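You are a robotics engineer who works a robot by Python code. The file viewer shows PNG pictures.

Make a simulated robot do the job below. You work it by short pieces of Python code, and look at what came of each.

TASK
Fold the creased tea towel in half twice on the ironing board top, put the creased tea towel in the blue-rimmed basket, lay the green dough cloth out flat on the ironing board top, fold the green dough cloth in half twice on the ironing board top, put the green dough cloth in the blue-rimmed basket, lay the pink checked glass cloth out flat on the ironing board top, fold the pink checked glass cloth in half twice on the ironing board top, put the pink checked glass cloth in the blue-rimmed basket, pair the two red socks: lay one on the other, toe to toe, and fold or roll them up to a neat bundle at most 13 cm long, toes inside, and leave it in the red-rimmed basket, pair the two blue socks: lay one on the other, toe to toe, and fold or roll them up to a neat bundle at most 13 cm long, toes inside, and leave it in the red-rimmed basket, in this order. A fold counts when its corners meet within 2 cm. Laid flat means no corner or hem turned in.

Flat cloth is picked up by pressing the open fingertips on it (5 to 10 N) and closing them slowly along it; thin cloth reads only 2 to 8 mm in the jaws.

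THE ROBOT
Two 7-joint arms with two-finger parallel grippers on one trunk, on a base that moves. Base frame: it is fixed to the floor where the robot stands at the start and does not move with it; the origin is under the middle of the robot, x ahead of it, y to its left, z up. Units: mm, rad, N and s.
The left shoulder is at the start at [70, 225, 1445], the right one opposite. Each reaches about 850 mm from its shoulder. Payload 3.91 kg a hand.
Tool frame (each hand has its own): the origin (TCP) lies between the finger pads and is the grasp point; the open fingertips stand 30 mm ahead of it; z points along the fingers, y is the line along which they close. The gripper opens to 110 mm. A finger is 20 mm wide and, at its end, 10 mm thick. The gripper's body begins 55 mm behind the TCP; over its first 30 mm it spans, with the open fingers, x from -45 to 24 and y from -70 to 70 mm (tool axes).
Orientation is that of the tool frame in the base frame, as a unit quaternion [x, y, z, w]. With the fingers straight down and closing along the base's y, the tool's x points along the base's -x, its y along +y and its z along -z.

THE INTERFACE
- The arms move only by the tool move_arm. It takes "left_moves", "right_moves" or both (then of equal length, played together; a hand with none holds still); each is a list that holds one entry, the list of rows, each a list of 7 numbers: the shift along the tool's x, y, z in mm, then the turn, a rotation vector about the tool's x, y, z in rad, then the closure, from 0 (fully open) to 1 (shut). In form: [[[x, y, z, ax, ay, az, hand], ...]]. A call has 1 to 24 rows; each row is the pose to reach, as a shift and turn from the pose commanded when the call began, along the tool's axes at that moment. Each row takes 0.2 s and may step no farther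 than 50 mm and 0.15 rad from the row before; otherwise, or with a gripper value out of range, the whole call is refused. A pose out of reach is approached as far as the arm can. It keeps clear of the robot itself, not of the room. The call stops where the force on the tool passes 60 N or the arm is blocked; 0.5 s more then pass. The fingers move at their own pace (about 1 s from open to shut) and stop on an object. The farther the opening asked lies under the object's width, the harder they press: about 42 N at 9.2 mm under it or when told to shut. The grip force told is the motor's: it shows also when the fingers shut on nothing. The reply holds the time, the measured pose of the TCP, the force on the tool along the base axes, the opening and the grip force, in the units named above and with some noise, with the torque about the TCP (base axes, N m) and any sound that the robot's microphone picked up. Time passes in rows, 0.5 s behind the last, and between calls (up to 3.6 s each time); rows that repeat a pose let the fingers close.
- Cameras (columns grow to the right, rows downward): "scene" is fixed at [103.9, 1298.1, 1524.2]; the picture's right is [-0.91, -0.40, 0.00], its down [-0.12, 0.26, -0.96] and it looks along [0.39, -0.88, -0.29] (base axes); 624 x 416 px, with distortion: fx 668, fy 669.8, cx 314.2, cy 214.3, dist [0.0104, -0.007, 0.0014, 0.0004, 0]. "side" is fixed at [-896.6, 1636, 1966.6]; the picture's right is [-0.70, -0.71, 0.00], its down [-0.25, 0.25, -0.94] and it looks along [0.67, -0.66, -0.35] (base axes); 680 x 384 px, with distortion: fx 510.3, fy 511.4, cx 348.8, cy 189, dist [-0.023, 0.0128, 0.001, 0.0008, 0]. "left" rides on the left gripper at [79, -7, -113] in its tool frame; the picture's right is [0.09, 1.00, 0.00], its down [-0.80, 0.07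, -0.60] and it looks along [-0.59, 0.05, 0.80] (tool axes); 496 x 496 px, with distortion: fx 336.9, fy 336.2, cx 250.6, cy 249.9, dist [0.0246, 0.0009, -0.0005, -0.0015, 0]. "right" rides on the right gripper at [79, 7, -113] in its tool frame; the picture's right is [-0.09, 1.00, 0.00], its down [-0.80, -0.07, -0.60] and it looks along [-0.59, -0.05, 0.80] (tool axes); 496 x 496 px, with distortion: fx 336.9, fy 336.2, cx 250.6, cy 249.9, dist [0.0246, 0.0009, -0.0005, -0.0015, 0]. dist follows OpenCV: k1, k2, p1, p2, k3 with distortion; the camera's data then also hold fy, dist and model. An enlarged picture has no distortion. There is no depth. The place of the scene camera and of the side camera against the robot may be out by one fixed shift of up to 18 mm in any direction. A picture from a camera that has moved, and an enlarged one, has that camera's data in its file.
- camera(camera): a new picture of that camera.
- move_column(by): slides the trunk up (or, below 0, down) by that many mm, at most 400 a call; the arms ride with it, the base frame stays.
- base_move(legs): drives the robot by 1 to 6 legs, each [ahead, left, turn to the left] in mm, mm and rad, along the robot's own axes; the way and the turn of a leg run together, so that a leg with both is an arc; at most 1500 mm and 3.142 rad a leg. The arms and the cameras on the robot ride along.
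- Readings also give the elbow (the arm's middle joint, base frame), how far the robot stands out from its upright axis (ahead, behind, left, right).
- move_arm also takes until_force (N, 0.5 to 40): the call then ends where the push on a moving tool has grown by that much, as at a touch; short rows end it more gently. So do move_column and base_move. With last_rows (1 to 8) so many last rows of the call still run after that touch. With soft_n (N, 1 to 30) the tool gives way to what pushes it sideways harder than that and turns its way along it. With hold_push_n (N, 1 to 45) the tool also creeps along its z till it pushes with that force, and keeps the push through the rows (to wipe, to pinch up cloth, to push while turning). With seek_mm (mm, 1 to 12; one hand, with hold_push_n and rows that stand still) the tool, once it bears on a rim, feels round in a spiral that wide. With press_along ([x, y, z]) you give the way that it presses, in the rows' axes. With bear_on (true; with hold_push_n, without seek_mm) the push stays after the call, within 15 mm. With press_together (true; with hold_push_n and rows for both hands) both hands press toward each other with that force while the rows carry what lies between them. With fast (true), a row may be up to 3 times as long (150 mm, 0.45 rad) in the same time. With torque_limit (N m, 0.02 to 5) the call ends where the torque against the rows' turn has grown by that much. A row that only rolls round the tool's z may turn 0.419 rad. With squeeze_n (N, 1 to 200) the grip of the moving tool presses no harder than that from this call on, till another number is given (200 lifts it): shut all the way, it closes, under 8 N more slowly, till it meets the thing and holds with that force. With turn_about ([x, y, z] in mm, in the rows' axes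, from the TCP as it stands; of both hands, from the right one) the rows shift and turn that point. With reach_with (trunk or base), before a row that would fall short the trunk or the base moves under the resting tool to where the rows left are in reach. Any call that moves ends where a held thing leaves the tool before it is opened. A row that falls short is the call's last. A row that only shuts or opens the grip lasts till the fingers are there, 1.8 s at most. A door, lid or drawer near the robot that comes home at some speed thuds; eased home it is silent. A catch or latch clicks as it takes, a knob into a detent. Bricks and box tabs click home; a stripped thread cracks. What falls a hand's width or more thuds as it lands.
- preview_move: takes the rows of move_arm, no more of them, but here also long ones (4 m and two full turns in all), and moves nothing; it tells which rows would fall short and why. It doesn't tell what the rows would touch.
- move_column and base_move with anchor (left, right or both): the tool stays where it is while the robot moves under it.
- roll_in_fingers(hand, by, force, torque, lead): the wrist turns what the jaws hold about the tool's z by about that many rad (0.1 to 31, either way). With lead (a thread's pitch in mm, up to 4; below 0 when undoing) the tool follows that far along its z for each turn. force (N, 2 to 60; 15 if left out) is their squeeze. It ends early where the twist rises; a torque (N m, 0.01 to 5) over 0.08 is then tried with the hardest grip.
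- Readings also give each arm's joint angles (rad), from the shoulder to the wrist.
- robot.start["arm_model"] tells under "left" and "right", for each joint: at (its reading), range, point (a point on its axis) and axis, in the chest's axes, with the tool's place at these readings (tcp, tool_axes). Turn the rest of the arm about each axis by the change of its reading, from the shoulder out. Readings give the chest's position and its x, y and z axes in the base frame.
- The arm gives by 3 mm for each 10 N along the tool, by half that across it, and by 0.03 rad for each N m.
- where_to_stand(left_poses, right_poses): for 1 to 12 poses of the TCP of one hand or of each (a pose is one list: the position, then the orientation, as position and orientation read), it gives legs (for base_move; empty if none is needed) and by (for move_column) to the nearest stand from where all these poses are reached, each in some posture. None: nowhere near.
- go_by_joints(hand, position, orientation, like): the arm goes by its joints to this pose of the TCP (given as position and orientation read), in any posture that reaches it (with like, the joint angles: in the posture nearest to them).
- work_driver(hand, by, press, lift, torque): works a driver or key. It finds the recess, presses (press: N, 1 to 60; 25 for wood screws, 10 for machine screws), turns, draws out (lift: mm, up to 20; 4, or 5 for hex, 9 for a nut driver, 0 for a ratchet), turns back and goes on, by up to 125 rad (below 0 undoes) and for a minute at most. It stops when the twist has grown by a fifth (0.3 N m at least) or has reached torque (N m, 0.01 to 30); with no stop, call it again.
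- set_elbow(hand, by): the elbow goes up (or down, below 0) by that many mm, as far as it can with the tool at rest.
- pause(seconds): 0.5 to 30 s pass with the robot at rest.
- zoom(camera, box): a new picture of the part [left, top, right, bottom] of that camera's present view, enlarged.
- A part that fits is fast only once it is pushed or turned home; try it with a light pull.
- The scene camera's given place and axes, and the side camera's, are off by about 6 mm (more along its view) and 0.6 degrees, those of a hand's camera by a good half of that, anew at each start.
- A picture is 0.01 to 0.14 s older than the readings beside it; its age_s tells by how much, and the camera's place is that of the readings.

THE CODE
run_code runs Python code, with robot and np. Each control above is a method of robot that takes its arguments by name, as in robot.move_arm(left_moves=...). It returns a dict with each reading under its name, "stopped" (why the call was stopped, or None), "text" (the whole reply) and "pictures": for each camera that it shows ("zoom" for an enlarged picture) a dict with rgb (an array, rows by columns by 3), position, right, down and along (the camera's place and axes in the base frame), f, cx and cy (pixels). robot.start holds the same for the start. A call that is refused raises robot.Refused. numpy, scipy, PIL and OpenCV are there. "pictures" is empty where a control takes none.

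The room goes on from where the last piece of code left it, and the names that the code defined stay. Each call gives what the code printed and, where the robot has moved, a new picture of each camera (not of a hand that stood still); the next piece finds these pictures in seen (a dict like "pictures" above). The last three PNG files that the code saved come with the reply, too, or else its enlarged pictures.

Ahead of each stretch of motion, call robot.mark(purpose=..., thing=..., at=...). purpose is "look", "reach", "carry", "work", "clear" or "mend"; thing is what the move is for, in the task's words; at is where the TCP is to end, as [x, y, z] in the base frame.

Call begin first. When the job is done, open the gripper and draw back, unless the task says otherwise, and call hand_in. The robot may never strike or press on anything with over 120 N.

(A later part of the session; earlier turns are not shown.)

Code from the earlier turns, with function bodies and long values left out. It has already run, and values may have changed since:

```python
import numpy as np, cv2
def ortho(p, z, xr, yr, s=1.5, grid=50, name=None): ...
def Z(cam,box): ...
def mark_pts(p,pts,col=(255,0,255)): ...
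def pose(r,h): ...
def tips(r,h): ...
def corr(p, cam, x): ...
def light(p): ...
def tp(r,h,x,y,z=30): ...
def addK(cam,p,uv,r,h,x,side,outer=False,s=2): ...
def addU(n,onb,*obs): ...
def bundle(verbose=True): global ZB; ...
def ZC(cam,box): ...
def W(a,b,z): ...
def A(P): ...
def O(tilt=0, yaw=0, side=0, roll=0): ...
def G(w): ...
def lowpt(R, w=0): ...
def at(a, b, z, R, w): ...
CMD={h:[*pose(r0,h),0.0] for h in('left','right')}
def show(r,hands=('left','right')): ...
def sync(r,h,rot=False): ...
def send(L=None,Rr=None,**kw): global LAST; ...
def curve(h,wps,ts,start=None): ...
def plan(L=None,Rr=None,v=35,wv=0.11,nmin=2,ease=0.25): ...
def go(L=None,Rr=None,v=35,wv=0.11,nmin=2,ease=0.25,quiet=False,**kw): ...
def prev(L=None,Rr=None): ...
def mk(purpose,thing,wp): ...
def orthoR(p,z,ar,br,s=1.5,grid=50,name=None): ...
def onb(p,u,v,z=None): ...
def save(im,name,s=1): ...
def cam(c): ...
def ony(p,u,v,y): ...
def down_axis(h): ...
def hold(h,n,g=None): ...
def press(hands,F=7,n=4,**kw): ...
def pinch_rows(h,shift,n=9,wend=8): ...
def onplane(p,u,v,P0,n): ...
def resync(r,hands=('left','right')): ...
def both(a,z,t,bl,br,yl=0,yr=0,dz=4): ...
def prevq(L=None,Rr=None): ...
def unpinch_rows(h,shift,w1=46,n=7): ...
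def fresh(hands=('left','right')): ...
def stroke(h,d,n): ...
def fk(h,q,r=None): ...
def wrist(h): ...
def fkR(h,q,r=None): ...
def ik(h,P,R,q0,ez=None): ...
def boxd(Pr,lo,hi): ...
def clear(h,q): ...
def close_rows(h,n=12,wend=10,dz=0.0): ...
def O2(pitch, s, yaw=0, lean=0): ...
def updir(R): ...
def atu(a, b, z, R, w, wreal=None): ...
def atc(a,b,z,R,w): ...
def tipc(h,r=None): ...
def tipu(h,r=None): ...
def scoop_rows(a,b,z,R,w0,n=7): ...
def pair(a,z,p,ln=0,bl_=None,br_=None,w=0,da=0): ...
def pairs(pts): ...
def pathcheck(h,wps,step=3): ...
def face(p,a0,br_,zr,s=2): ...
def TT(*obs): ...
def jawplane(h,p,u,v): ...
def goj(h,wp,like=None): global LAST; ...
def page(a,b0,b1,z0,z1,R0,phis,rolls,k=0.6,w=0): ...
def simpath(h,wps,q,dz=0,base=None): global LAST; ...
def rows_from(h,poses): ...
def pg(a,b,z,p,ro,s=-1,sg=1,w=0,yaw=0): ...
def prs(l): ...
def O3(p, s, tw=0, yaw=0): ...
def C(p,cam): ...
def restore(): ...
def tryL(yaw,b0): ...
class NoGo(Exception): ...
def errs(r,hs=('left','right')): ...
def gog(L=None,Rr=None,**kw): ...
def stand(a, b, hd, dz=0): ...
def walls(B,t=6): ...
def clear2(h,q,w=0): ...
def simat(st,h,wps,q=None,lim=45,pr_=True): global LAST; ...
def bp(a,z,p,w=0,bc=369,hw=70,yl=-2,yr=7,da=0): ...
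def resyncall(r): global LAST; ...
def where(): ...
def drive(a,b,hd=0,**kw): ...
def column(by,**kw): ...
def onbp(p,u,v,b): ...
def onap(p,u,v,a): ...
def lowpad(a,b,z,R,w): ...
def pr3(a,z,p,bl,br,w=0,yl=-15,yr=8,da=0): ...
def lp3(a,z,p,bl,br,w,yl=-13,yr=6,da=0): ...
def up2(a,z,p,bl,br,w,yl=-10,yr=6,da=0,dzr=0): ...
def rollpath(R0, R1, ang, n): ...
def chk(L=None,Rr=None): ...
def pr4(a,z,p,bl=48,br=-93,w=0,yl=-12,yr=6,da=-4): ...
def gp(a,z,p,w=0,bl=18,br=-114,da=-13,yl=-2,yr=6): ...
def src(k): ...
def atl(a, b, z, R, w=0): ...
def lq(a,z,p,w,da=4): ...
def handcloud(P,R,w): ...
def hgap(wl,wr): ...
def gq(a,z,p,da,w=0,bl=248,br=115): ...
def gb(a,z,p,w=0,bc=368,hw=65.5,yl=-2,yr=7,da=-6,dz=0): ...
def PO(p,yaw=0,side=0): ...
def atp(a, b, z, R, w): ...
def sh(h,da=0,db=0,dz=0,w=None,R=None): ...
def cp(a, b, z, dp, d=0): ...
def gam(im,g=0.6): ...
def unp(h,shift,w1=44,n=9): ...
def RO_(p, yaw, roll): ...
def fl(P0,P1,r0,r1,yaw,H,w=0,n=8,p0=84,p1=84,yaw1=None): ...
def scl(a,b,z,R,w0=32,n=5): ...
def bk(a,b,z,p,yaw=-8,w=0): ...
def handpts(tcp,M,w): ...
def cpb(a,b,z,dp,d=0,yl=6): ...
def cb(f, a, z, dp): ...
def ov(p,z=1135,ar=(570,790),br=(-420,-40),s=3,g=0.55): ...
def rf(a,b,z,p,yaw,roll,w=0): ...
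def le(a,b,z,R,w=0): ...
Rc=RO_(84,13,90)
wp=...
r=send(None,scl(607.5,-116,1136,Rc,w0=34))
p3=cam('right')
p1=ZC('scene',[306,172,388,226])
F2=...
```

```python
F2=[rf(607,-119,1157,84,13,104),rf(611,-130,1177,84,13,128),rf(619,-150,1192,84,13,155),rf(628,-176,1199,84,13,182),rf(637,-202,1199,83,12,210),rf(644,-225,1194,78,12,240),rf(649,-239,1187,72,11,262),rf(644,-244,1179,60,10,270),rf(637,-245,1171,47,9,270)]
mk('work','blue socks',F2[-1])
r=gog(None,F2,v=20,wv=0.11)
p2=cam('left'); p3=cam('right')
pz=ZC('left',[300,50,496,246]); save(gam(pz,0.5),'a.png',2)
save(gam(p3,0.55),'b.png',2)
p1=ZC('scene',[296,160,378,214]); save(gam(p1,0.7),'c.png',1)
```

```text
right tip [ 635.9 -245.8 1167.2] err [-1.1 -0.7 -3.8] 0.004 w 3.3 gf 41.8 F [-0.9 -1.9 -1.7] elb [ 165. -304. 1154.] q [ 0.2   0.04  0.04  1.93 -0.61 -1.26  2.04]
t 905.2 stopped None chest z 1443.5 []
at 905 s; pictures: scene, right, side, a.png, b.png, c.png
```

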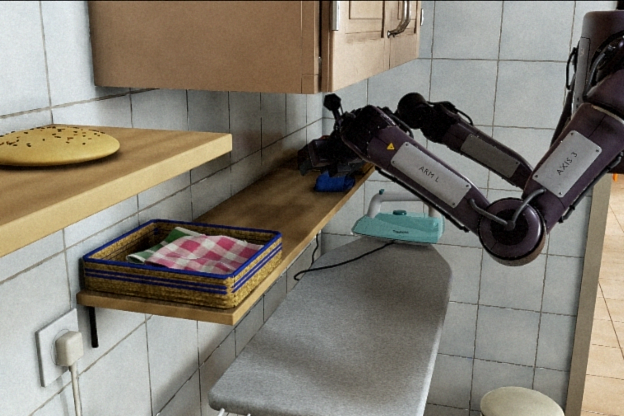

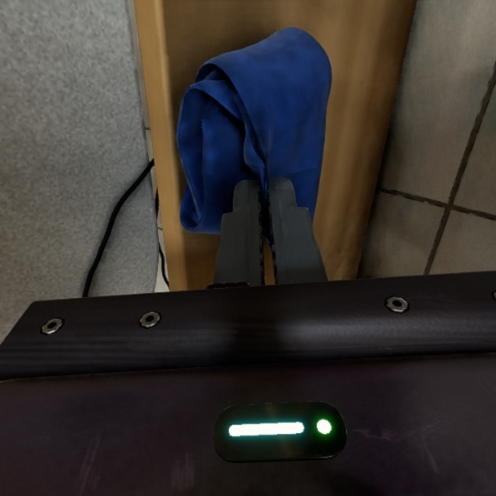

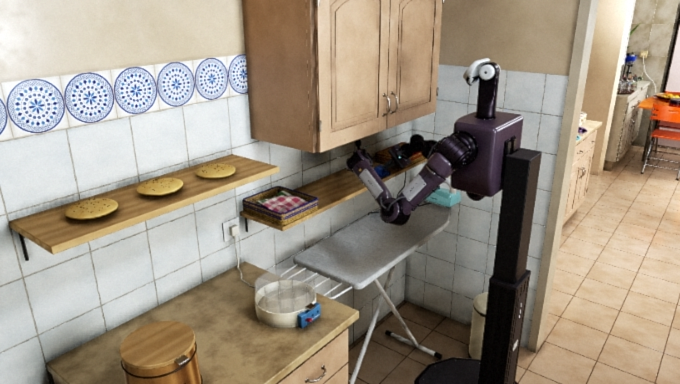

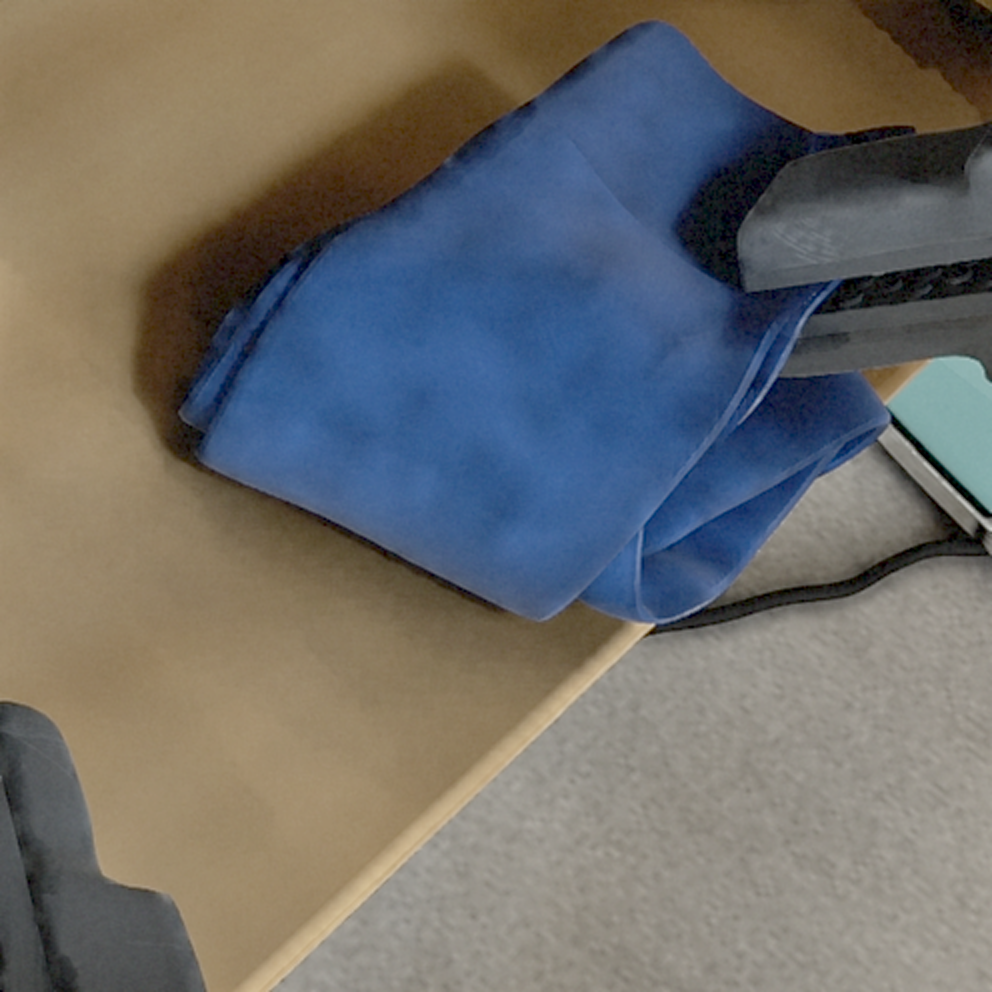

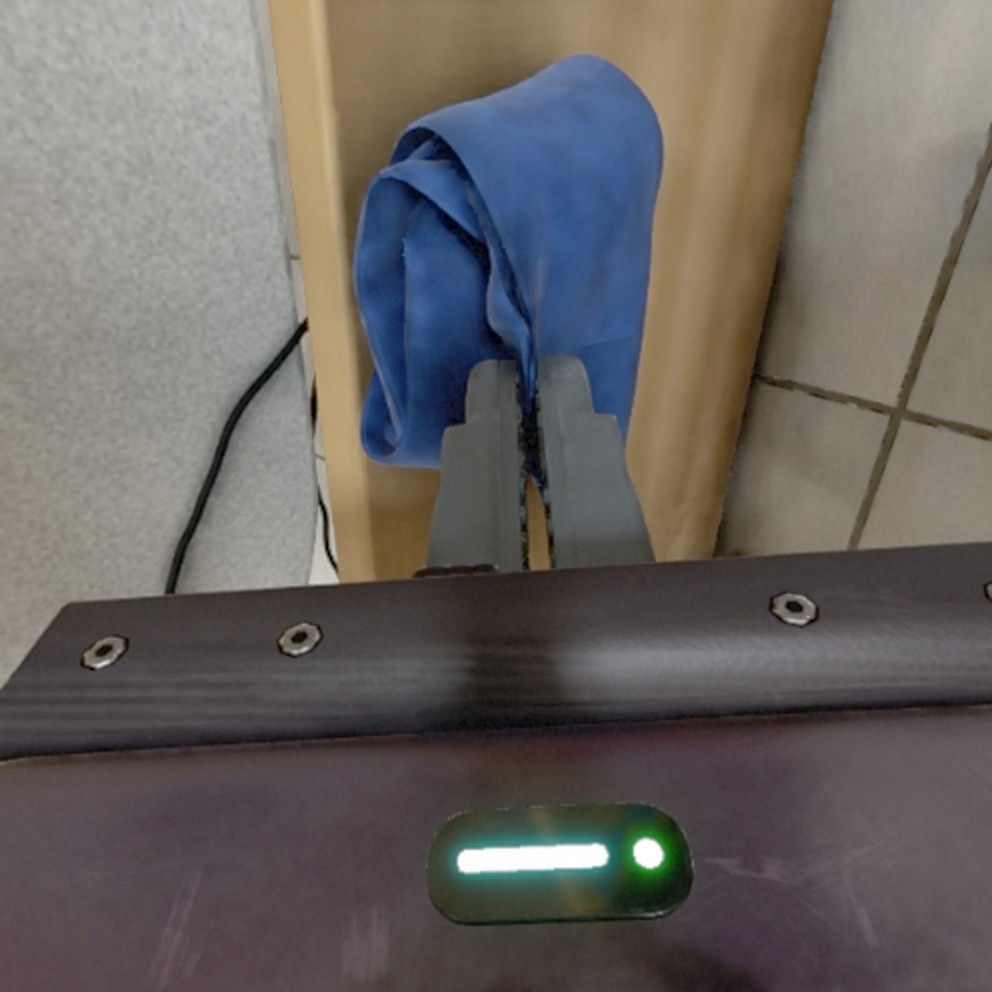

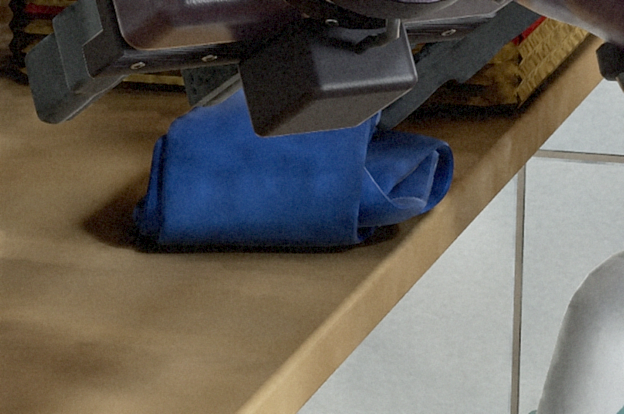

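```python
k=0.5
print('fold2 near',TT((pz,543*k,620*k),(p3,415*k,125*k)))
print('inner toe edge/fold',TT((pz,650*k,620*k),(p3,378*k,178*k)))
print('fold1 near',TT((pz,888*k,420*k),(p3,368*k,450*k)))
print('fold2 far',TT((pz,200*k,455*k),(p3,580*k,55*k)))
print('cuff far',onb(pz,655*k,22*k,1160),onb(pz,655*k,22*k,1150))
save(np.hstack([ov(p2,1152,(590,730),(-310,-150),4),ov(p3,1152,(590,730),(-310,-150),4)]),'a.png',1)
```

```text
fold2 near (array([ 624. , -190.2, 1145.7]), [0.2, 0.2])
inner toe edge/fold (array([ 612.4, -199.7, 1148.4]), [0.5, 0.5])
fold1 near (array([ 607.5, -258.9, 1148.7]), [3.8, 3.8])
fold2 far (array([ 679.5, -175.4, 1143.6]), [0.4, 0.4])
cuff far [ 684.3 -293.9 1160. ] [ 688.7 -310.3 1150. ]
at 905 s; pictures: a.png
```

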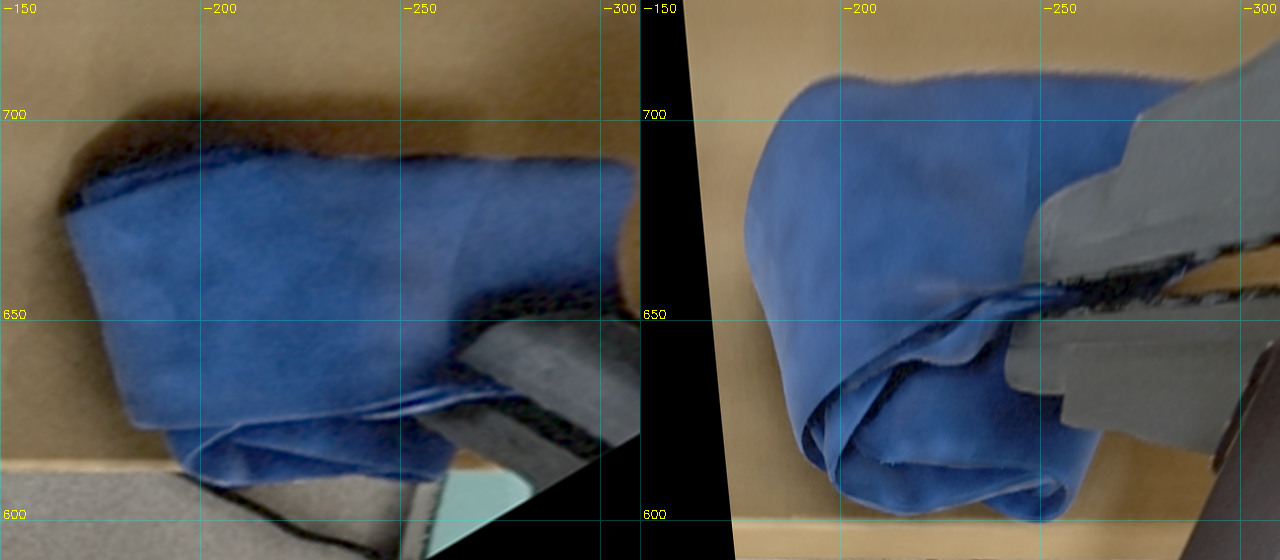

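```python
Rr0=RO_(42,11,270)
mk('work','blue socks',rf(629,-241,1168,42,11,270))
r=gog(None,[rf(629,-241,1168.5,42,11,270)],v=6,quiet=True)
rows=[lowpad(628,-241,1167.3,Rr0,wl)[:2]+(G(w),) for wl,w in[(3,10),(8,15),(13,20),(18,24),(22,24),(24,24)]]
wp=[lowpad(618,-243,1166.5,RO_(40,11,270),24),lowpad(604,-246,1168,RO_(41,10,270),24),lowpad(586,-248,1172,RO_(50,8,268),32)]
mk('clear','blue socks',wp[-1])
r=send(None,rows)
r=gog(None,wp,v=12)
p2=cam('left'); p3=cam('right')
pz=ZC('left',[300,50,496,246]); save(gam(pz,0.5),'a.png',2)
save(gam(p3,0.55),'b.png',2)
p1=ZC('scene',[296,160,378,214]); save(gam(p1,0.7),'c.png',1)
```

```text
right tip [ 595.2 -246.7 1180.8] err [-0.8 -0.6 -3.3] 0.004 w 31.7 gf 0.1 F [-2.1 -1.8 -1.3] elb [ 127. -315. 1147.] q [ 0.07  0.08  0.04  2.11 -0.65 -1.24  2.09]
t 909.9 stopped None chest z 1443.4 []
at 910 s; pictures: scene, right, side, a.png, b.png, c.png
```

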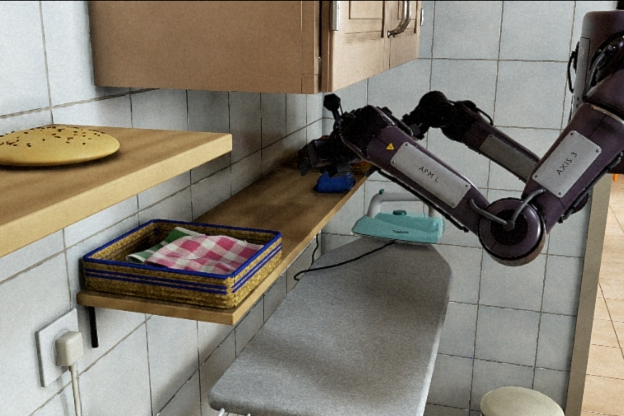

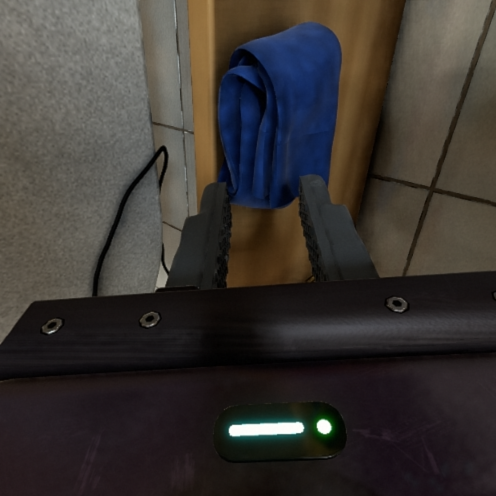

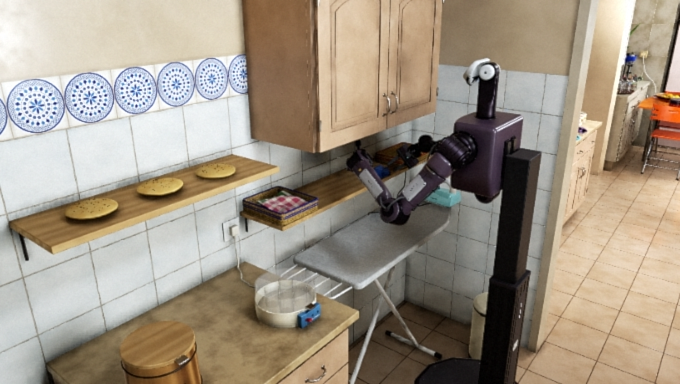

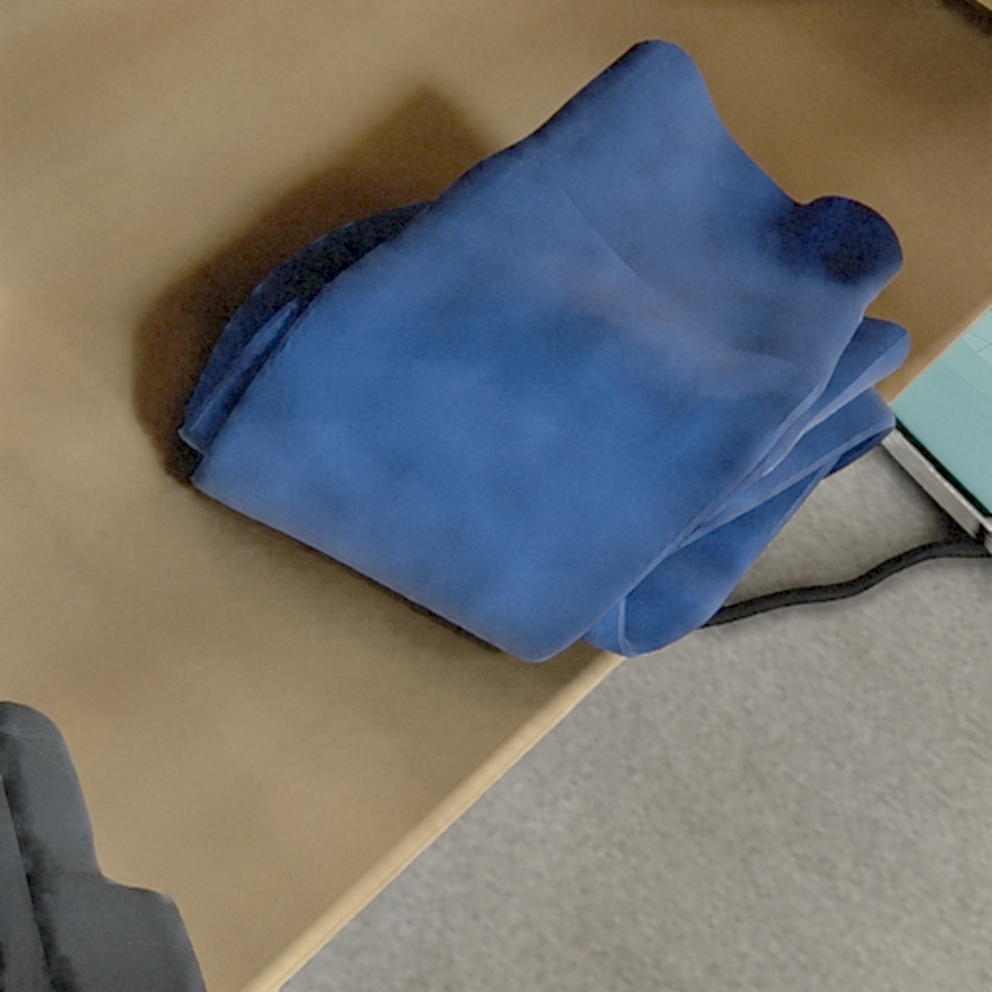

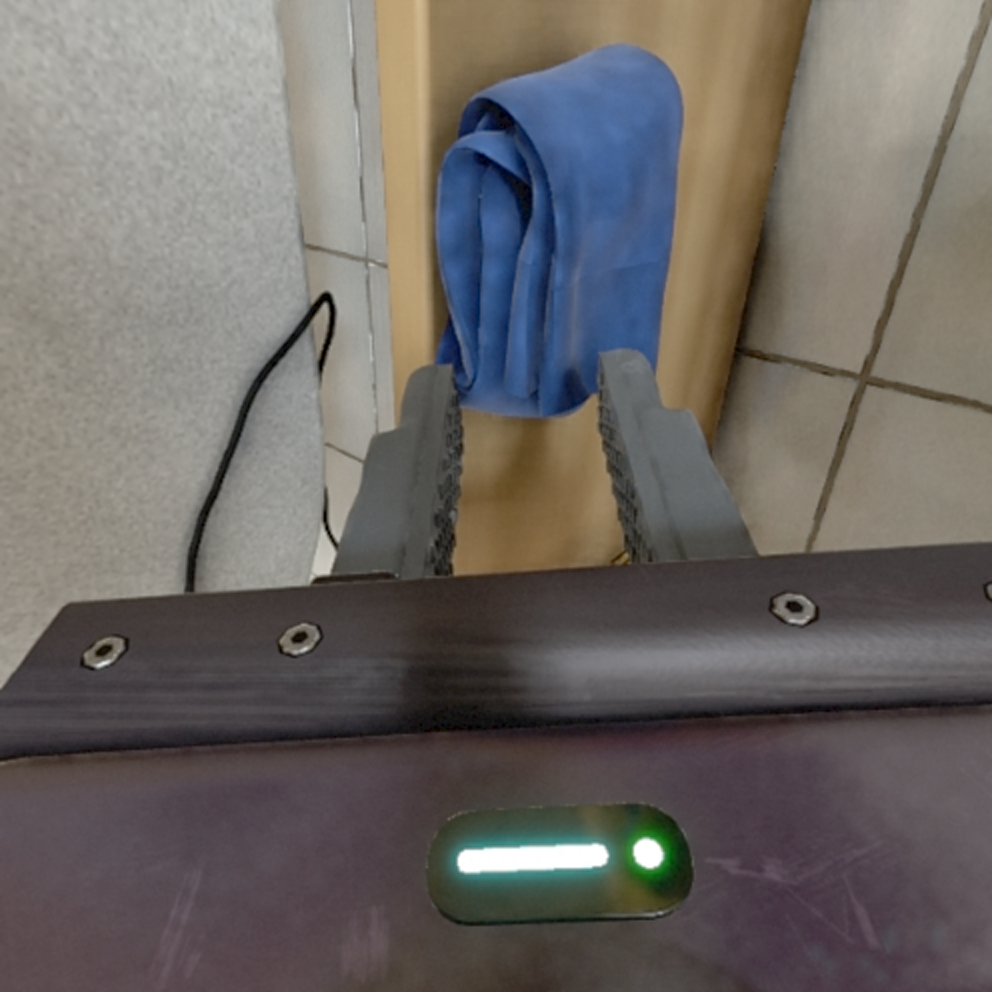

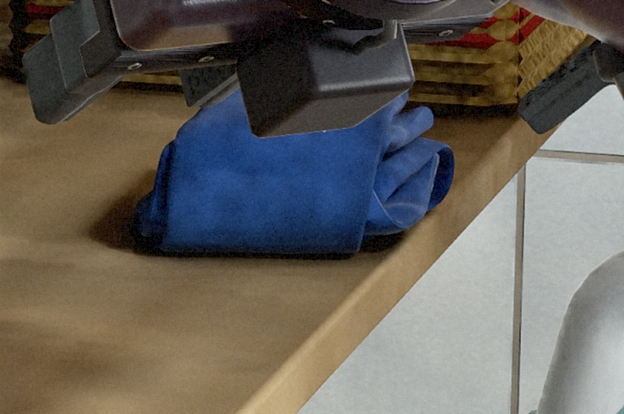

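```python
k=0.5
print('fold2 near',TT((pz,538*k,660*k),(p3,478*k,98*k)))
print('fold2 far',TT((pz,195*k,482*k),(p3,618*k,45*k)))
print('cuff near',TT((pz,900*k,260*k),(p3,545*k,412*k)))
print('inner cuff near',TT((pz,908*k,335*k),(p3,520*k,397*k)))
print('cuff far',onb(pz,655*k,42*k,1165))
RP=RO_(66,0,270)
app=[atu(600,-236,1192,RO_(60,4,270),70),atu(612,-228,1188,RP,96),atu(659,-226,1184,RP,96),atu(659,-226,1143,RP,76),atu(612,-226,1143,RO_(82,0,270),56)]
q=simat(None,'right',app); print([hgap(CMD['left'],w) for w in app])
for yaw in(0,-8):
    print('yaw',yaw)
    car=[rf(606,-228,1150,82,0,270),rf(612,-250,1215,82,0,270),rf(640,-340,1255,82,yaw,270),rf(680,-450,1255,82,yaw,270),rf(692,-472,1236,86,yaw,270),rf(692,-472,1199,81,yaw,270),rf(689,-472,1185,68,yaw,270),rf(686,-472,1170,55,yaw,270),rf(684,-472,1156,44,yaw,270),lowpad(660,-472,1173,RO_(38,yaw,270),24),lowpad(645,-472,1194,RO_(41,yaw,270),24),lowpad(632,-472,1218,RO_(50,yaw,270),24)]
    simat(None,'right',car,q=q)
```

```text
fold2 near (array([ 620.4, -186.4, 1142.9]), [0.1, 0.1])
fold2 far (array([ 677. , -171.1, 1144.7]), [1.3, 1.3])
cuff near (array([ 624.6, -264.2, 1168.5]), [1.5, 1.5])
inner cuff near (array([ 616. , -257.7, 1165. ]), [0.9, 0.9])
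cuff far [ 679.6 -282.1 1165. ]
   r 0.0 [-0.1, 0.33, -0.28, 2.15, 0.11, -0.96, 1.86] el [77.0, -383.0, 1158.0] wr [393.0, -251.0, 1272.0] {}
   r 0.0 [-0.1, 0.31, -0.43, 2.06, 0.44, -0.76, 1.69] el [77.0, -373.0, 1155.0] wr [392.0, -228.0, 1234.0] {'shelf': 41}
   r 0.0 [0.04, 0.25, -0.41, 1.9, 0.35, -0.76, 1.73] el [116.0, -357.0, 1152.0] wr [439.0, -226.0, 1230.0] {'shelf': 19}
   r 0.0 [0.03, 0.25, -0.41, 1.82, 0.34, -0.67, 1.75] el [113.0, -355.0, 1151.0] wr [443.0, -226.0, 1198.0] {'shelf': 11}
   r 0.0 [-0.13, 0.29, -0.47, 1.84, 0.48, -0.25, 1.73] el [65.0, -366.0, 1154.0] wr [390.0, -226.0, 1146.0] {'shelf': 11}
[140, 123, 100, 107, 141]
yaw 0
   r 0.0 [-0.13, 0.3, -0.46, 1.94, 0.48, -0.34, 1.71] el [66.0, -371.0, 1155.0] wr [388.0, -228.0, 1181.0] {'shelf': 10}
   r 0.0 [-0.1, 0.35, -0.37, 2.09, 0.41, -0.52, 1.72] el [77.0, -386.0, 1159.0] wr [394.0, -250.0, 1246.0] {}
   r 0.0 [-0.06, 0.5, -0.07, 2.07, 0.04, -0.57, 2.05] el [90.0, -431.0, 1178.0] wr [422.0, -340.0, 1286.0] {}
   r 0.0 [0.03, 0.63, 0.13, 1.82, -0.25, -0.38, 2.27] el [113.0, -468.0, 1203.0] wr [462.0, -450.0, 1286.0] {'rb': 34}
   r 0.0 [0.04, 0.61, 0.12, 1.7, -0.19, -0.21, 2.21] el [117.0, -463.0, 1200.0] wr [473.0, -472.0, 1251.0] {'shelf': 41, 'rb': 13}
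   r 0.0 [0.04, 0.61, 0.09, 1.65, -0.21, -0.24, 2.21] el [117.0, -463.0, 1200.0] wr [475.0, -472.0, 1233.0] {'shelf': 18, 'rb': 13}
   r 0.0 [0.12, 0.67, 0.09, 1.66, -0.45, -0.47, 2.35] el [134.0, -478.0, 1214.0] wr [485.0, -472.0, 1267.0] {'shelf': 34, 'rb': 13}
   r 0.0 [0.28, 0.69, 0.07, 1.59, -0.75, -0.65, 2.51] el [169.0, -482.0, 1228.0] wr [506.0, -472.0, 1296.0] {'shelf': 30, 'rb': 12}
   r 0.0 [0.46, 0.67, 0.03, 1.45, -1.02, -0.79, 2.62] el [208.0, -477.0, 1242.0] wr [531.0, -472.0, 1314.0] {'shelf': 17, 'cup': 35, 'rb': 12}
   r 0.0 [0.6, 0.68, 0.03, 1.41, -1.31, -0.86, 2.81] el [234.0, -478.0, 1262.0] wr [534.0, -472.0, 1354.0] {'shelf': 35, 'cup': -10, 'rb': 10}
   r 0.0 [0.53, 0.7, 0.1, 1.53, -1.35, -0.84, 2.87] el [220.0, -484.0, 1257.0] wr [510.0, -472.0, 1368.0] {'cup': 6, 'rb': 16}
   r 0.0 [0.34, 0.69, 0.24, 1.73, -1.21, -0.79, 2.8] el [181.0, -485.0, 1236.0] wr [471.0, -472.0, 1369.0] {'cup': 16, 'rb': 29}
yaw -8
   r 0.0 [-0.13, 0.3, -0.46, 1.94, 0.48, -0.34, 1.71] el [66.0, -371.0, 1155.0] wr [388.0, -228.0, 1181.0] {'shelf': 10}
   r 0.0 [-0.1, 0.35, -0.37, 2.09, 0.41, -0.52, 1.72] el [77.0, -386.0, 1159.0] wr [394.0, -250.0, 1246.0] {}
   r 0.0 [-0.02, 0.4, -0.19, 2.07, 0.34, -0.64, 1.81] el [101.0, -403.0, 1165.0] wr [424.0, -310.0, 1286.0] {}
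   r 0.0 [0.05, 0.52, 0.08, 1.86, -0.06, -0.52, 2.11] el [119.0, -440.0, 1185.0] wr [464.0, -420.0, 1286.0] {'rb': 30}
   r 0.0 [0.05, 0.51, 0.08, 1.74, -0.02, -0.34, 2.08] el [121.0, -438.0, 1184.0] wr [475.0, -441.0, 1251.0] {'shelf': 40, 'rb': 9}
   r 0.0 [0.05, 0.51, 0.06, 1.7, -0.05, -0.38, 2.09] el [120.0, -437.0, 1184.0] wr [477.0, -442.0, 1233.0] {'shelf': 15, 'rb': 8}
   r 0.0 [0.12, 0.53, 0.1, 1.71, -0.29, -0.64, 2.21] el [137.0, -444.0, 1191.0] wr [487.0, -444.0, 1267.0] {'shelf': 30, 'rb': 13}
   r 0.0 [0.26, 0.49, 0.17, 1.64, -0.6, -0.87, 2.32] el [173.0, -435.0, 1195.0] wr [508.0, -447.0, 1296.0] {'shelf': 30, 'rb': 11}
   r 0.0 [0.42, 0.41, 0.23, 1.52, -0.86, -1.08, 2.38] el [215.0, -415.0, 1202.0] wr [533.0, -451.0, 1314.0] {'shelf': 17, 'rb': 11}
   r 0.0 [0.56, 0.27, 0.42, 1.49, -1.14, -1.34, 2.41] el [254.0, -379.0, 1210.0] wr [535.0, -455.0, 1354.0] {'shelf': 35, 'cup': 25, 'rb': 9}
   r 0.0 [0.55, 0.21, 0.51, 1.59, -1.24, -1.38, 2.43] el [254.0, -362.0, 1204.0] wr [511.0, -453.0, 1368.0] {'cup': 10, 'rb': 15}
   r 0.0 [0.41, 0.23, 0.51, 1.78, -1.14, -1.23, 2.4] el [219.0, -367.0, 1185.0] wr [473.0, -450.0, 1369.0] {'cup': 17, 'rb': 28}
at 910 s; pictures: none, as the robot has not moved
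```

```python
app=[atu(606,-236,1193,RO_(60,4,270),72),atu(622,-229,1188,RP,96),atu(655,-226,1185,RP,96),atu(658,-226,1168,RP,88),atu(658,-226,1149,RP,76)]
mk('reach','blue socks',app[-1])
r=gog(None,app,v=18,wv=0.1)
fresh(['right'])
r=send(None,hold('right',6),hold_push_n=5,press_along=down_axis('right')); show(r,['right']); print(tipu('right'))
p2=cam('left'); p3=cam('right')
pz=ZC('left',[300,50,496,246]); save(gam(pz,0.5),'a.png',2)
save(gam(p3,0.55),'b.png',2)
```

```text
right tip [ 641.3 -228.2 1110.9] err [-1.3 -2.2 -3.4] 0.004 w 75.9 gf 0.3 F [-1.7 -1.  -0.5] elb [ 134. -414. 1174.] q [ 0.12  0.46 -0.6   1.84  0.41 -0.73  1.97]
t 912.1 stopped None chest z 1443.6 []
right tip [ 641.7 -227.8 1105.8] err [0. 0. 0.] 0.009 w 76.3 gf 2.5 F [-2.2 -0.6  4. ] elb [ 133. -411. 1173.] q [ 0.12  0.46 -0.61  1.83  0.42 -0.7   1.97]
t 913.5 stopped None chest z 1443.6 []
[ 657.  -227.7 1140.8]
at 914 s; pictures: scene, right, side, a.png, b.png
```

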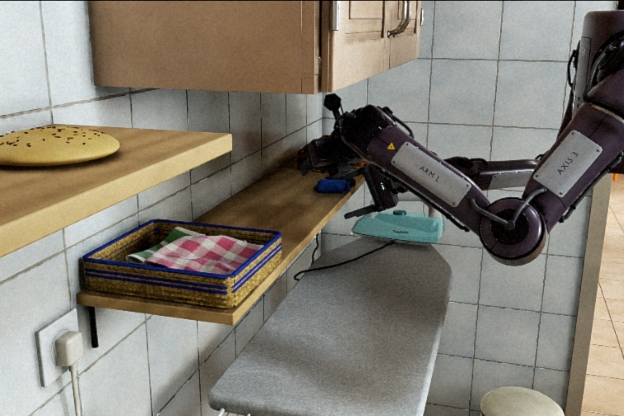

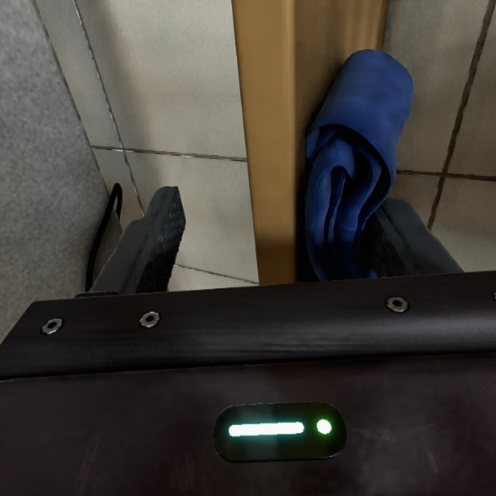

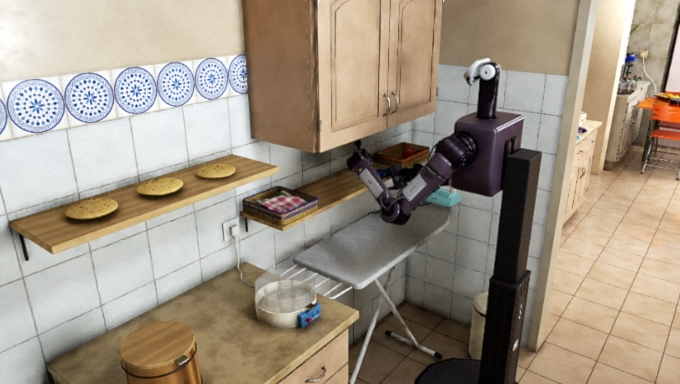

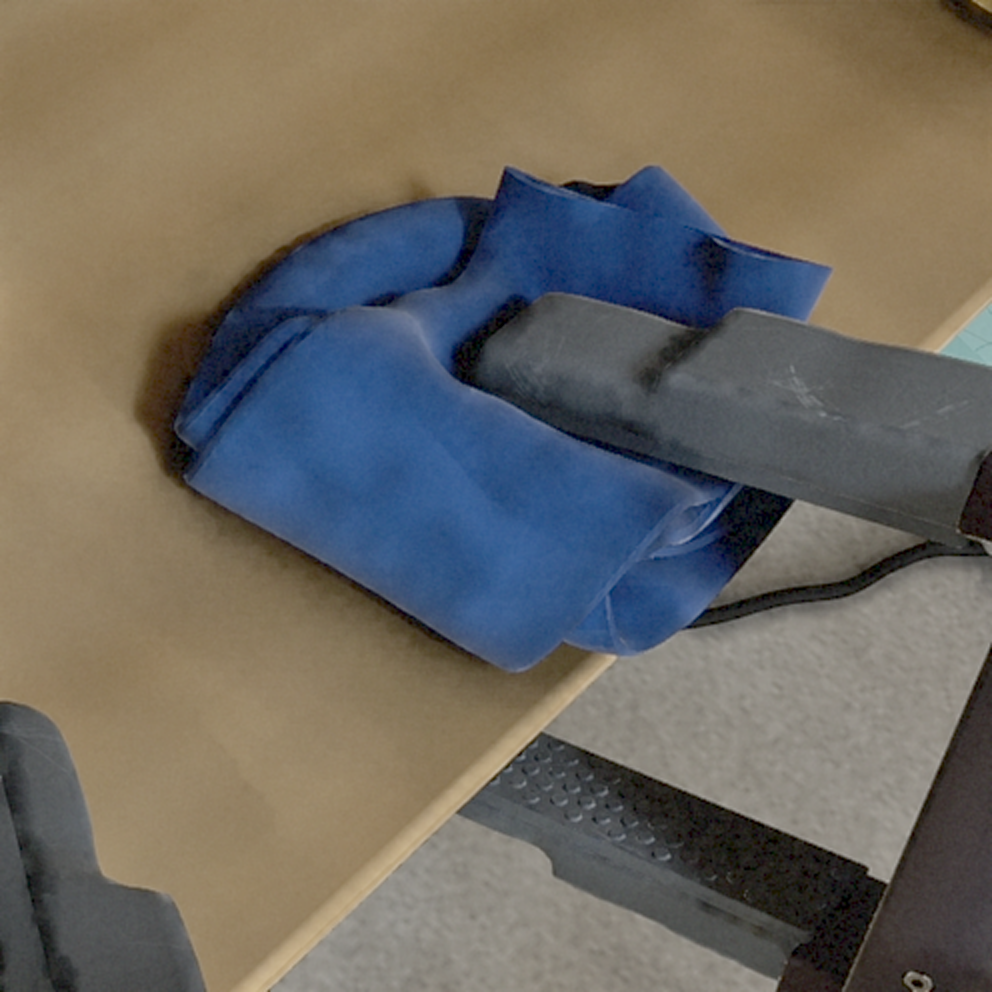

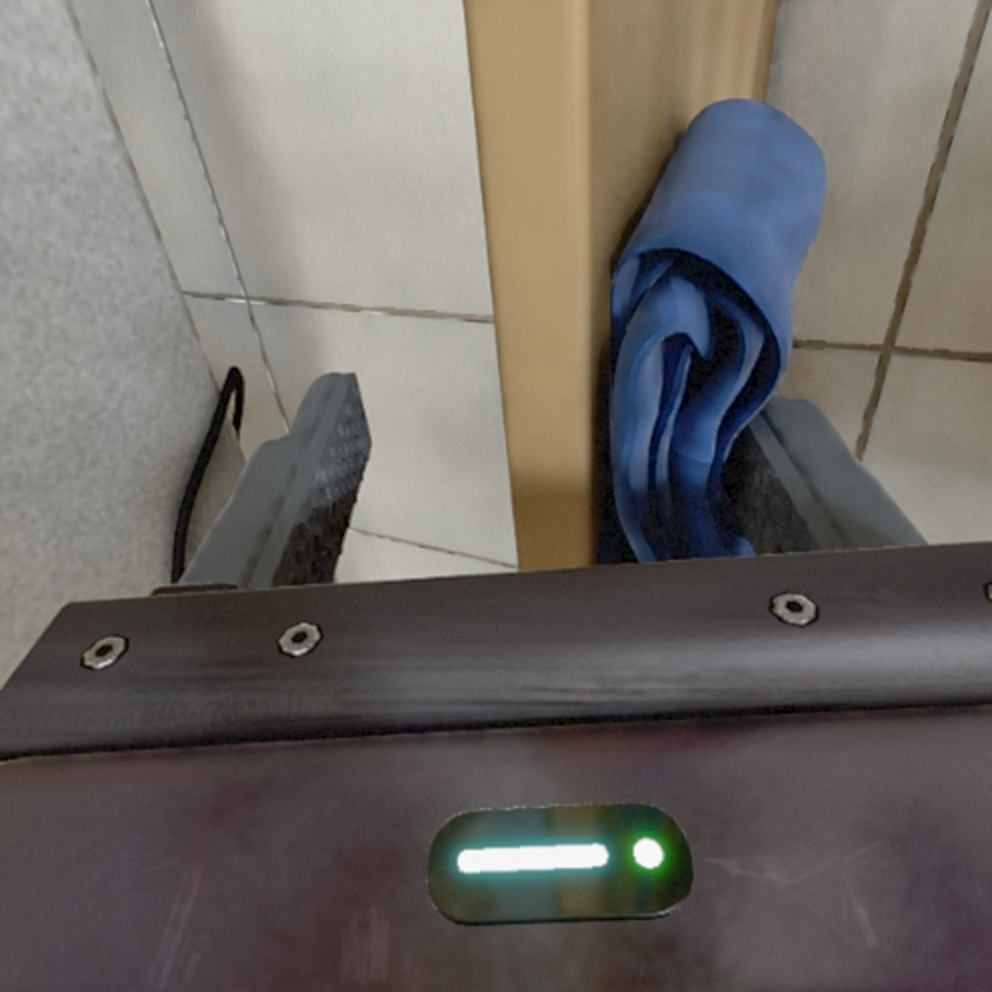

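```python
n=12
s_=(1-np.cos(np.pi*np.arange(1,n+1)/n))/2
u0=tipu('right')
rows=[atu(u0[0]+(616-u0[0])*f,u0[1],u0[2],RO_(66+13*f,0,270),76) for f in s_]
mk('work','blue socks',rows[-1])
r=send(None,rows,hold_push_n=5,press_along=down_axis('right')); show(r,['right']); print(tipu('right'))
p2=cam('left'); p3=cam('right')
pz=ZC('left',[320,90,496,266]); save(gam(pz,0.5),'a.png',2)
save(gam(p3,0.5),'b.png',2)
p1=ZC('scene',[306,165,388,219]); save(gam(p1,0.6),'c.png',1.4)
```

```text
right tip [ 609.5 -227.5 1102.4] err [0. 0. 0.] 0.012 w 76.8 gf 3.1 F [ 0.  -2.   4.6] elb [  98. -415. 1171.] q [-0.01  0.48 -0.69  1.82  0.65 -0.35  1.91]
t 916.9 stopped None chest z 1443.6 []
[ 616.5 -227.7 1140.2]
at 917 s; pictures: scene, right, side, a.png, b.png, c.png
```

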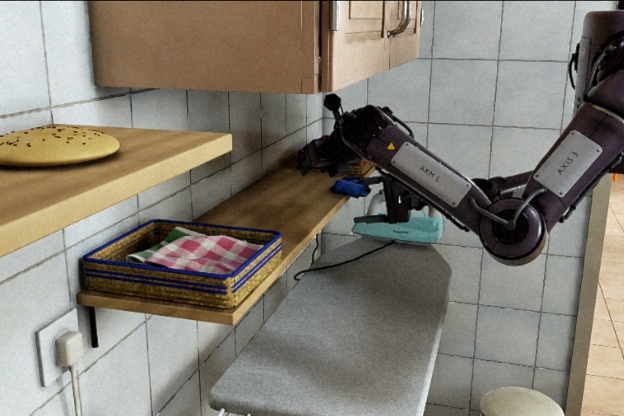

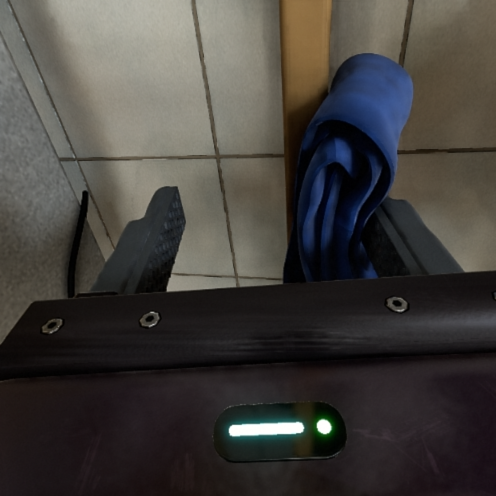

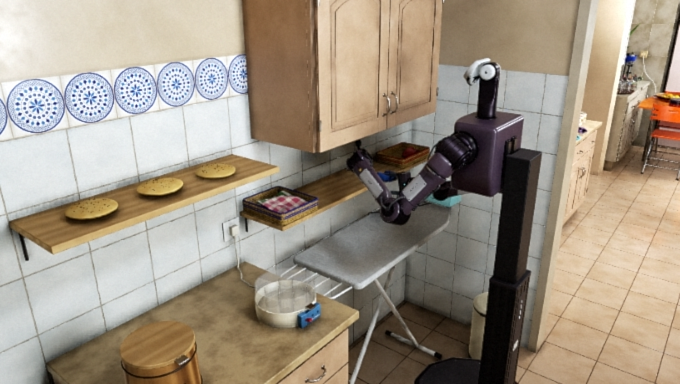

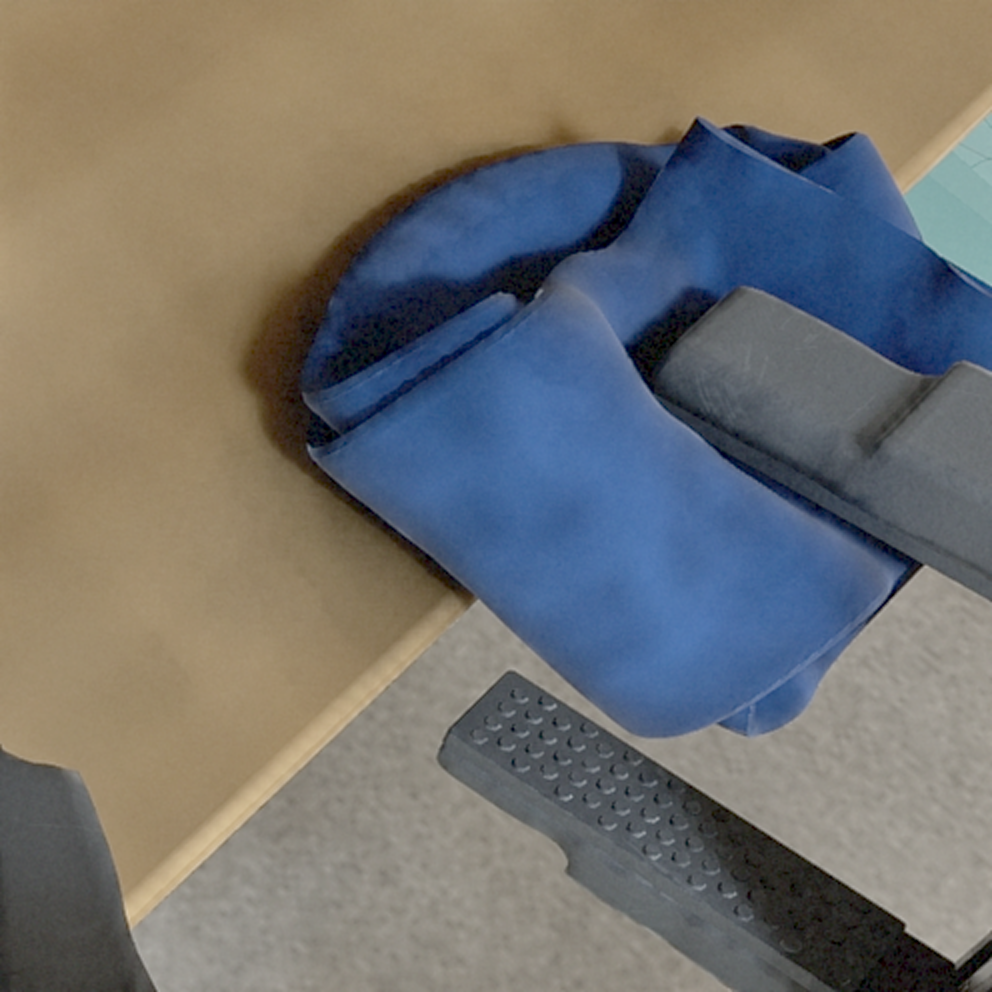

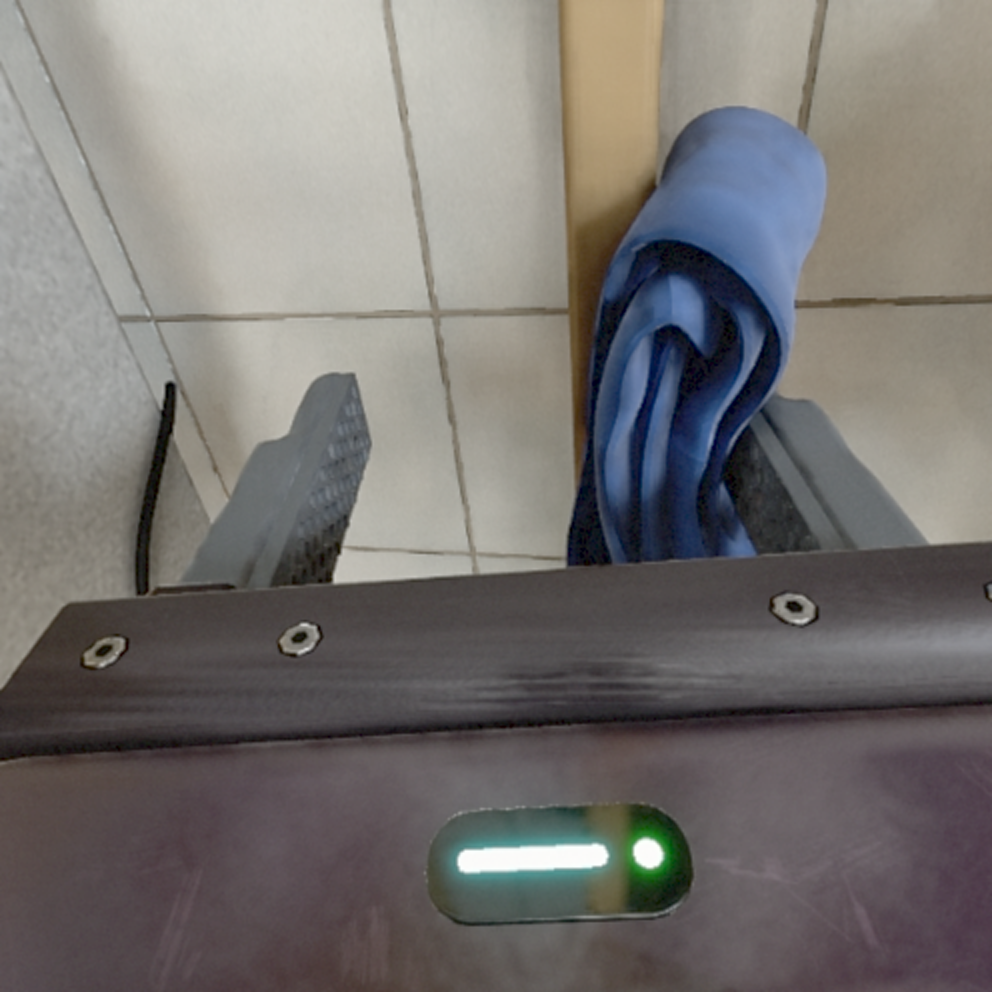

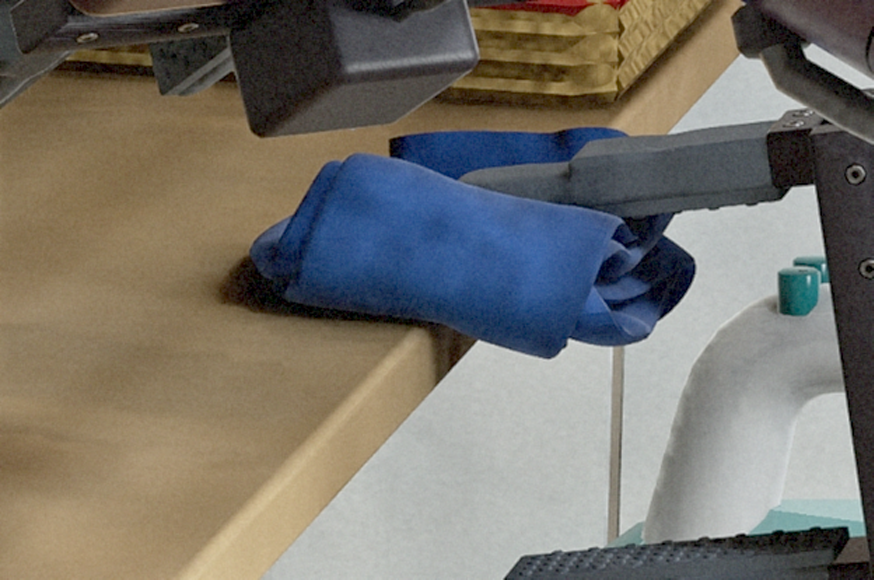

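```python
RB=RO_(80,0,270)
ws=[76,76,68,60,52,44,36,30,24,19,14,9,0,0,0,0]
wr=[76,76,76,68,60,52,44,36,30,24,19,14,11,10,10,10]
aa=[614.5,612.5,612]+[611.5]*13
zz=[1140,1140.2,1141]+[1142.5]*13
rows=[atu(a_,-227,z_,RB,w,wl) for a_,z_,w,wl in zip(aa,zz,ws,wr)]
mk('reach','blue socks',rows[-1])
r=send(None,rows); show(r,['right']); print(tipu('right'))
p2=cam('left'); p3=cam('right')
pz=ZC('left',[320,90,496,266]); save(gam(pz,0.5),'a.png',2)
save(gam(p3,0.5),'b.png',2)
p1=ZC('scene',[306,165,388,219]); save(gam(p1,0.6),'c.png',1.4)
```

```text
right tip [ 608.3 -227.3 1133.9] err [-2.4 -0.2 -3.7] 0.002 w 9.2 gf 42.3 F [-3.8 -1.6 -0.7] elb [  97. -420. 1173.] q [-0.01  0.49 -0.66  1.91  0.64 -0.42  1.87]
t 920.8 stopped None chest z 1443.6 []
[ 609.1 -227.3 1138.4]
at 921 s; pictures: scene, right, side, a.png, b.png, c.png
```

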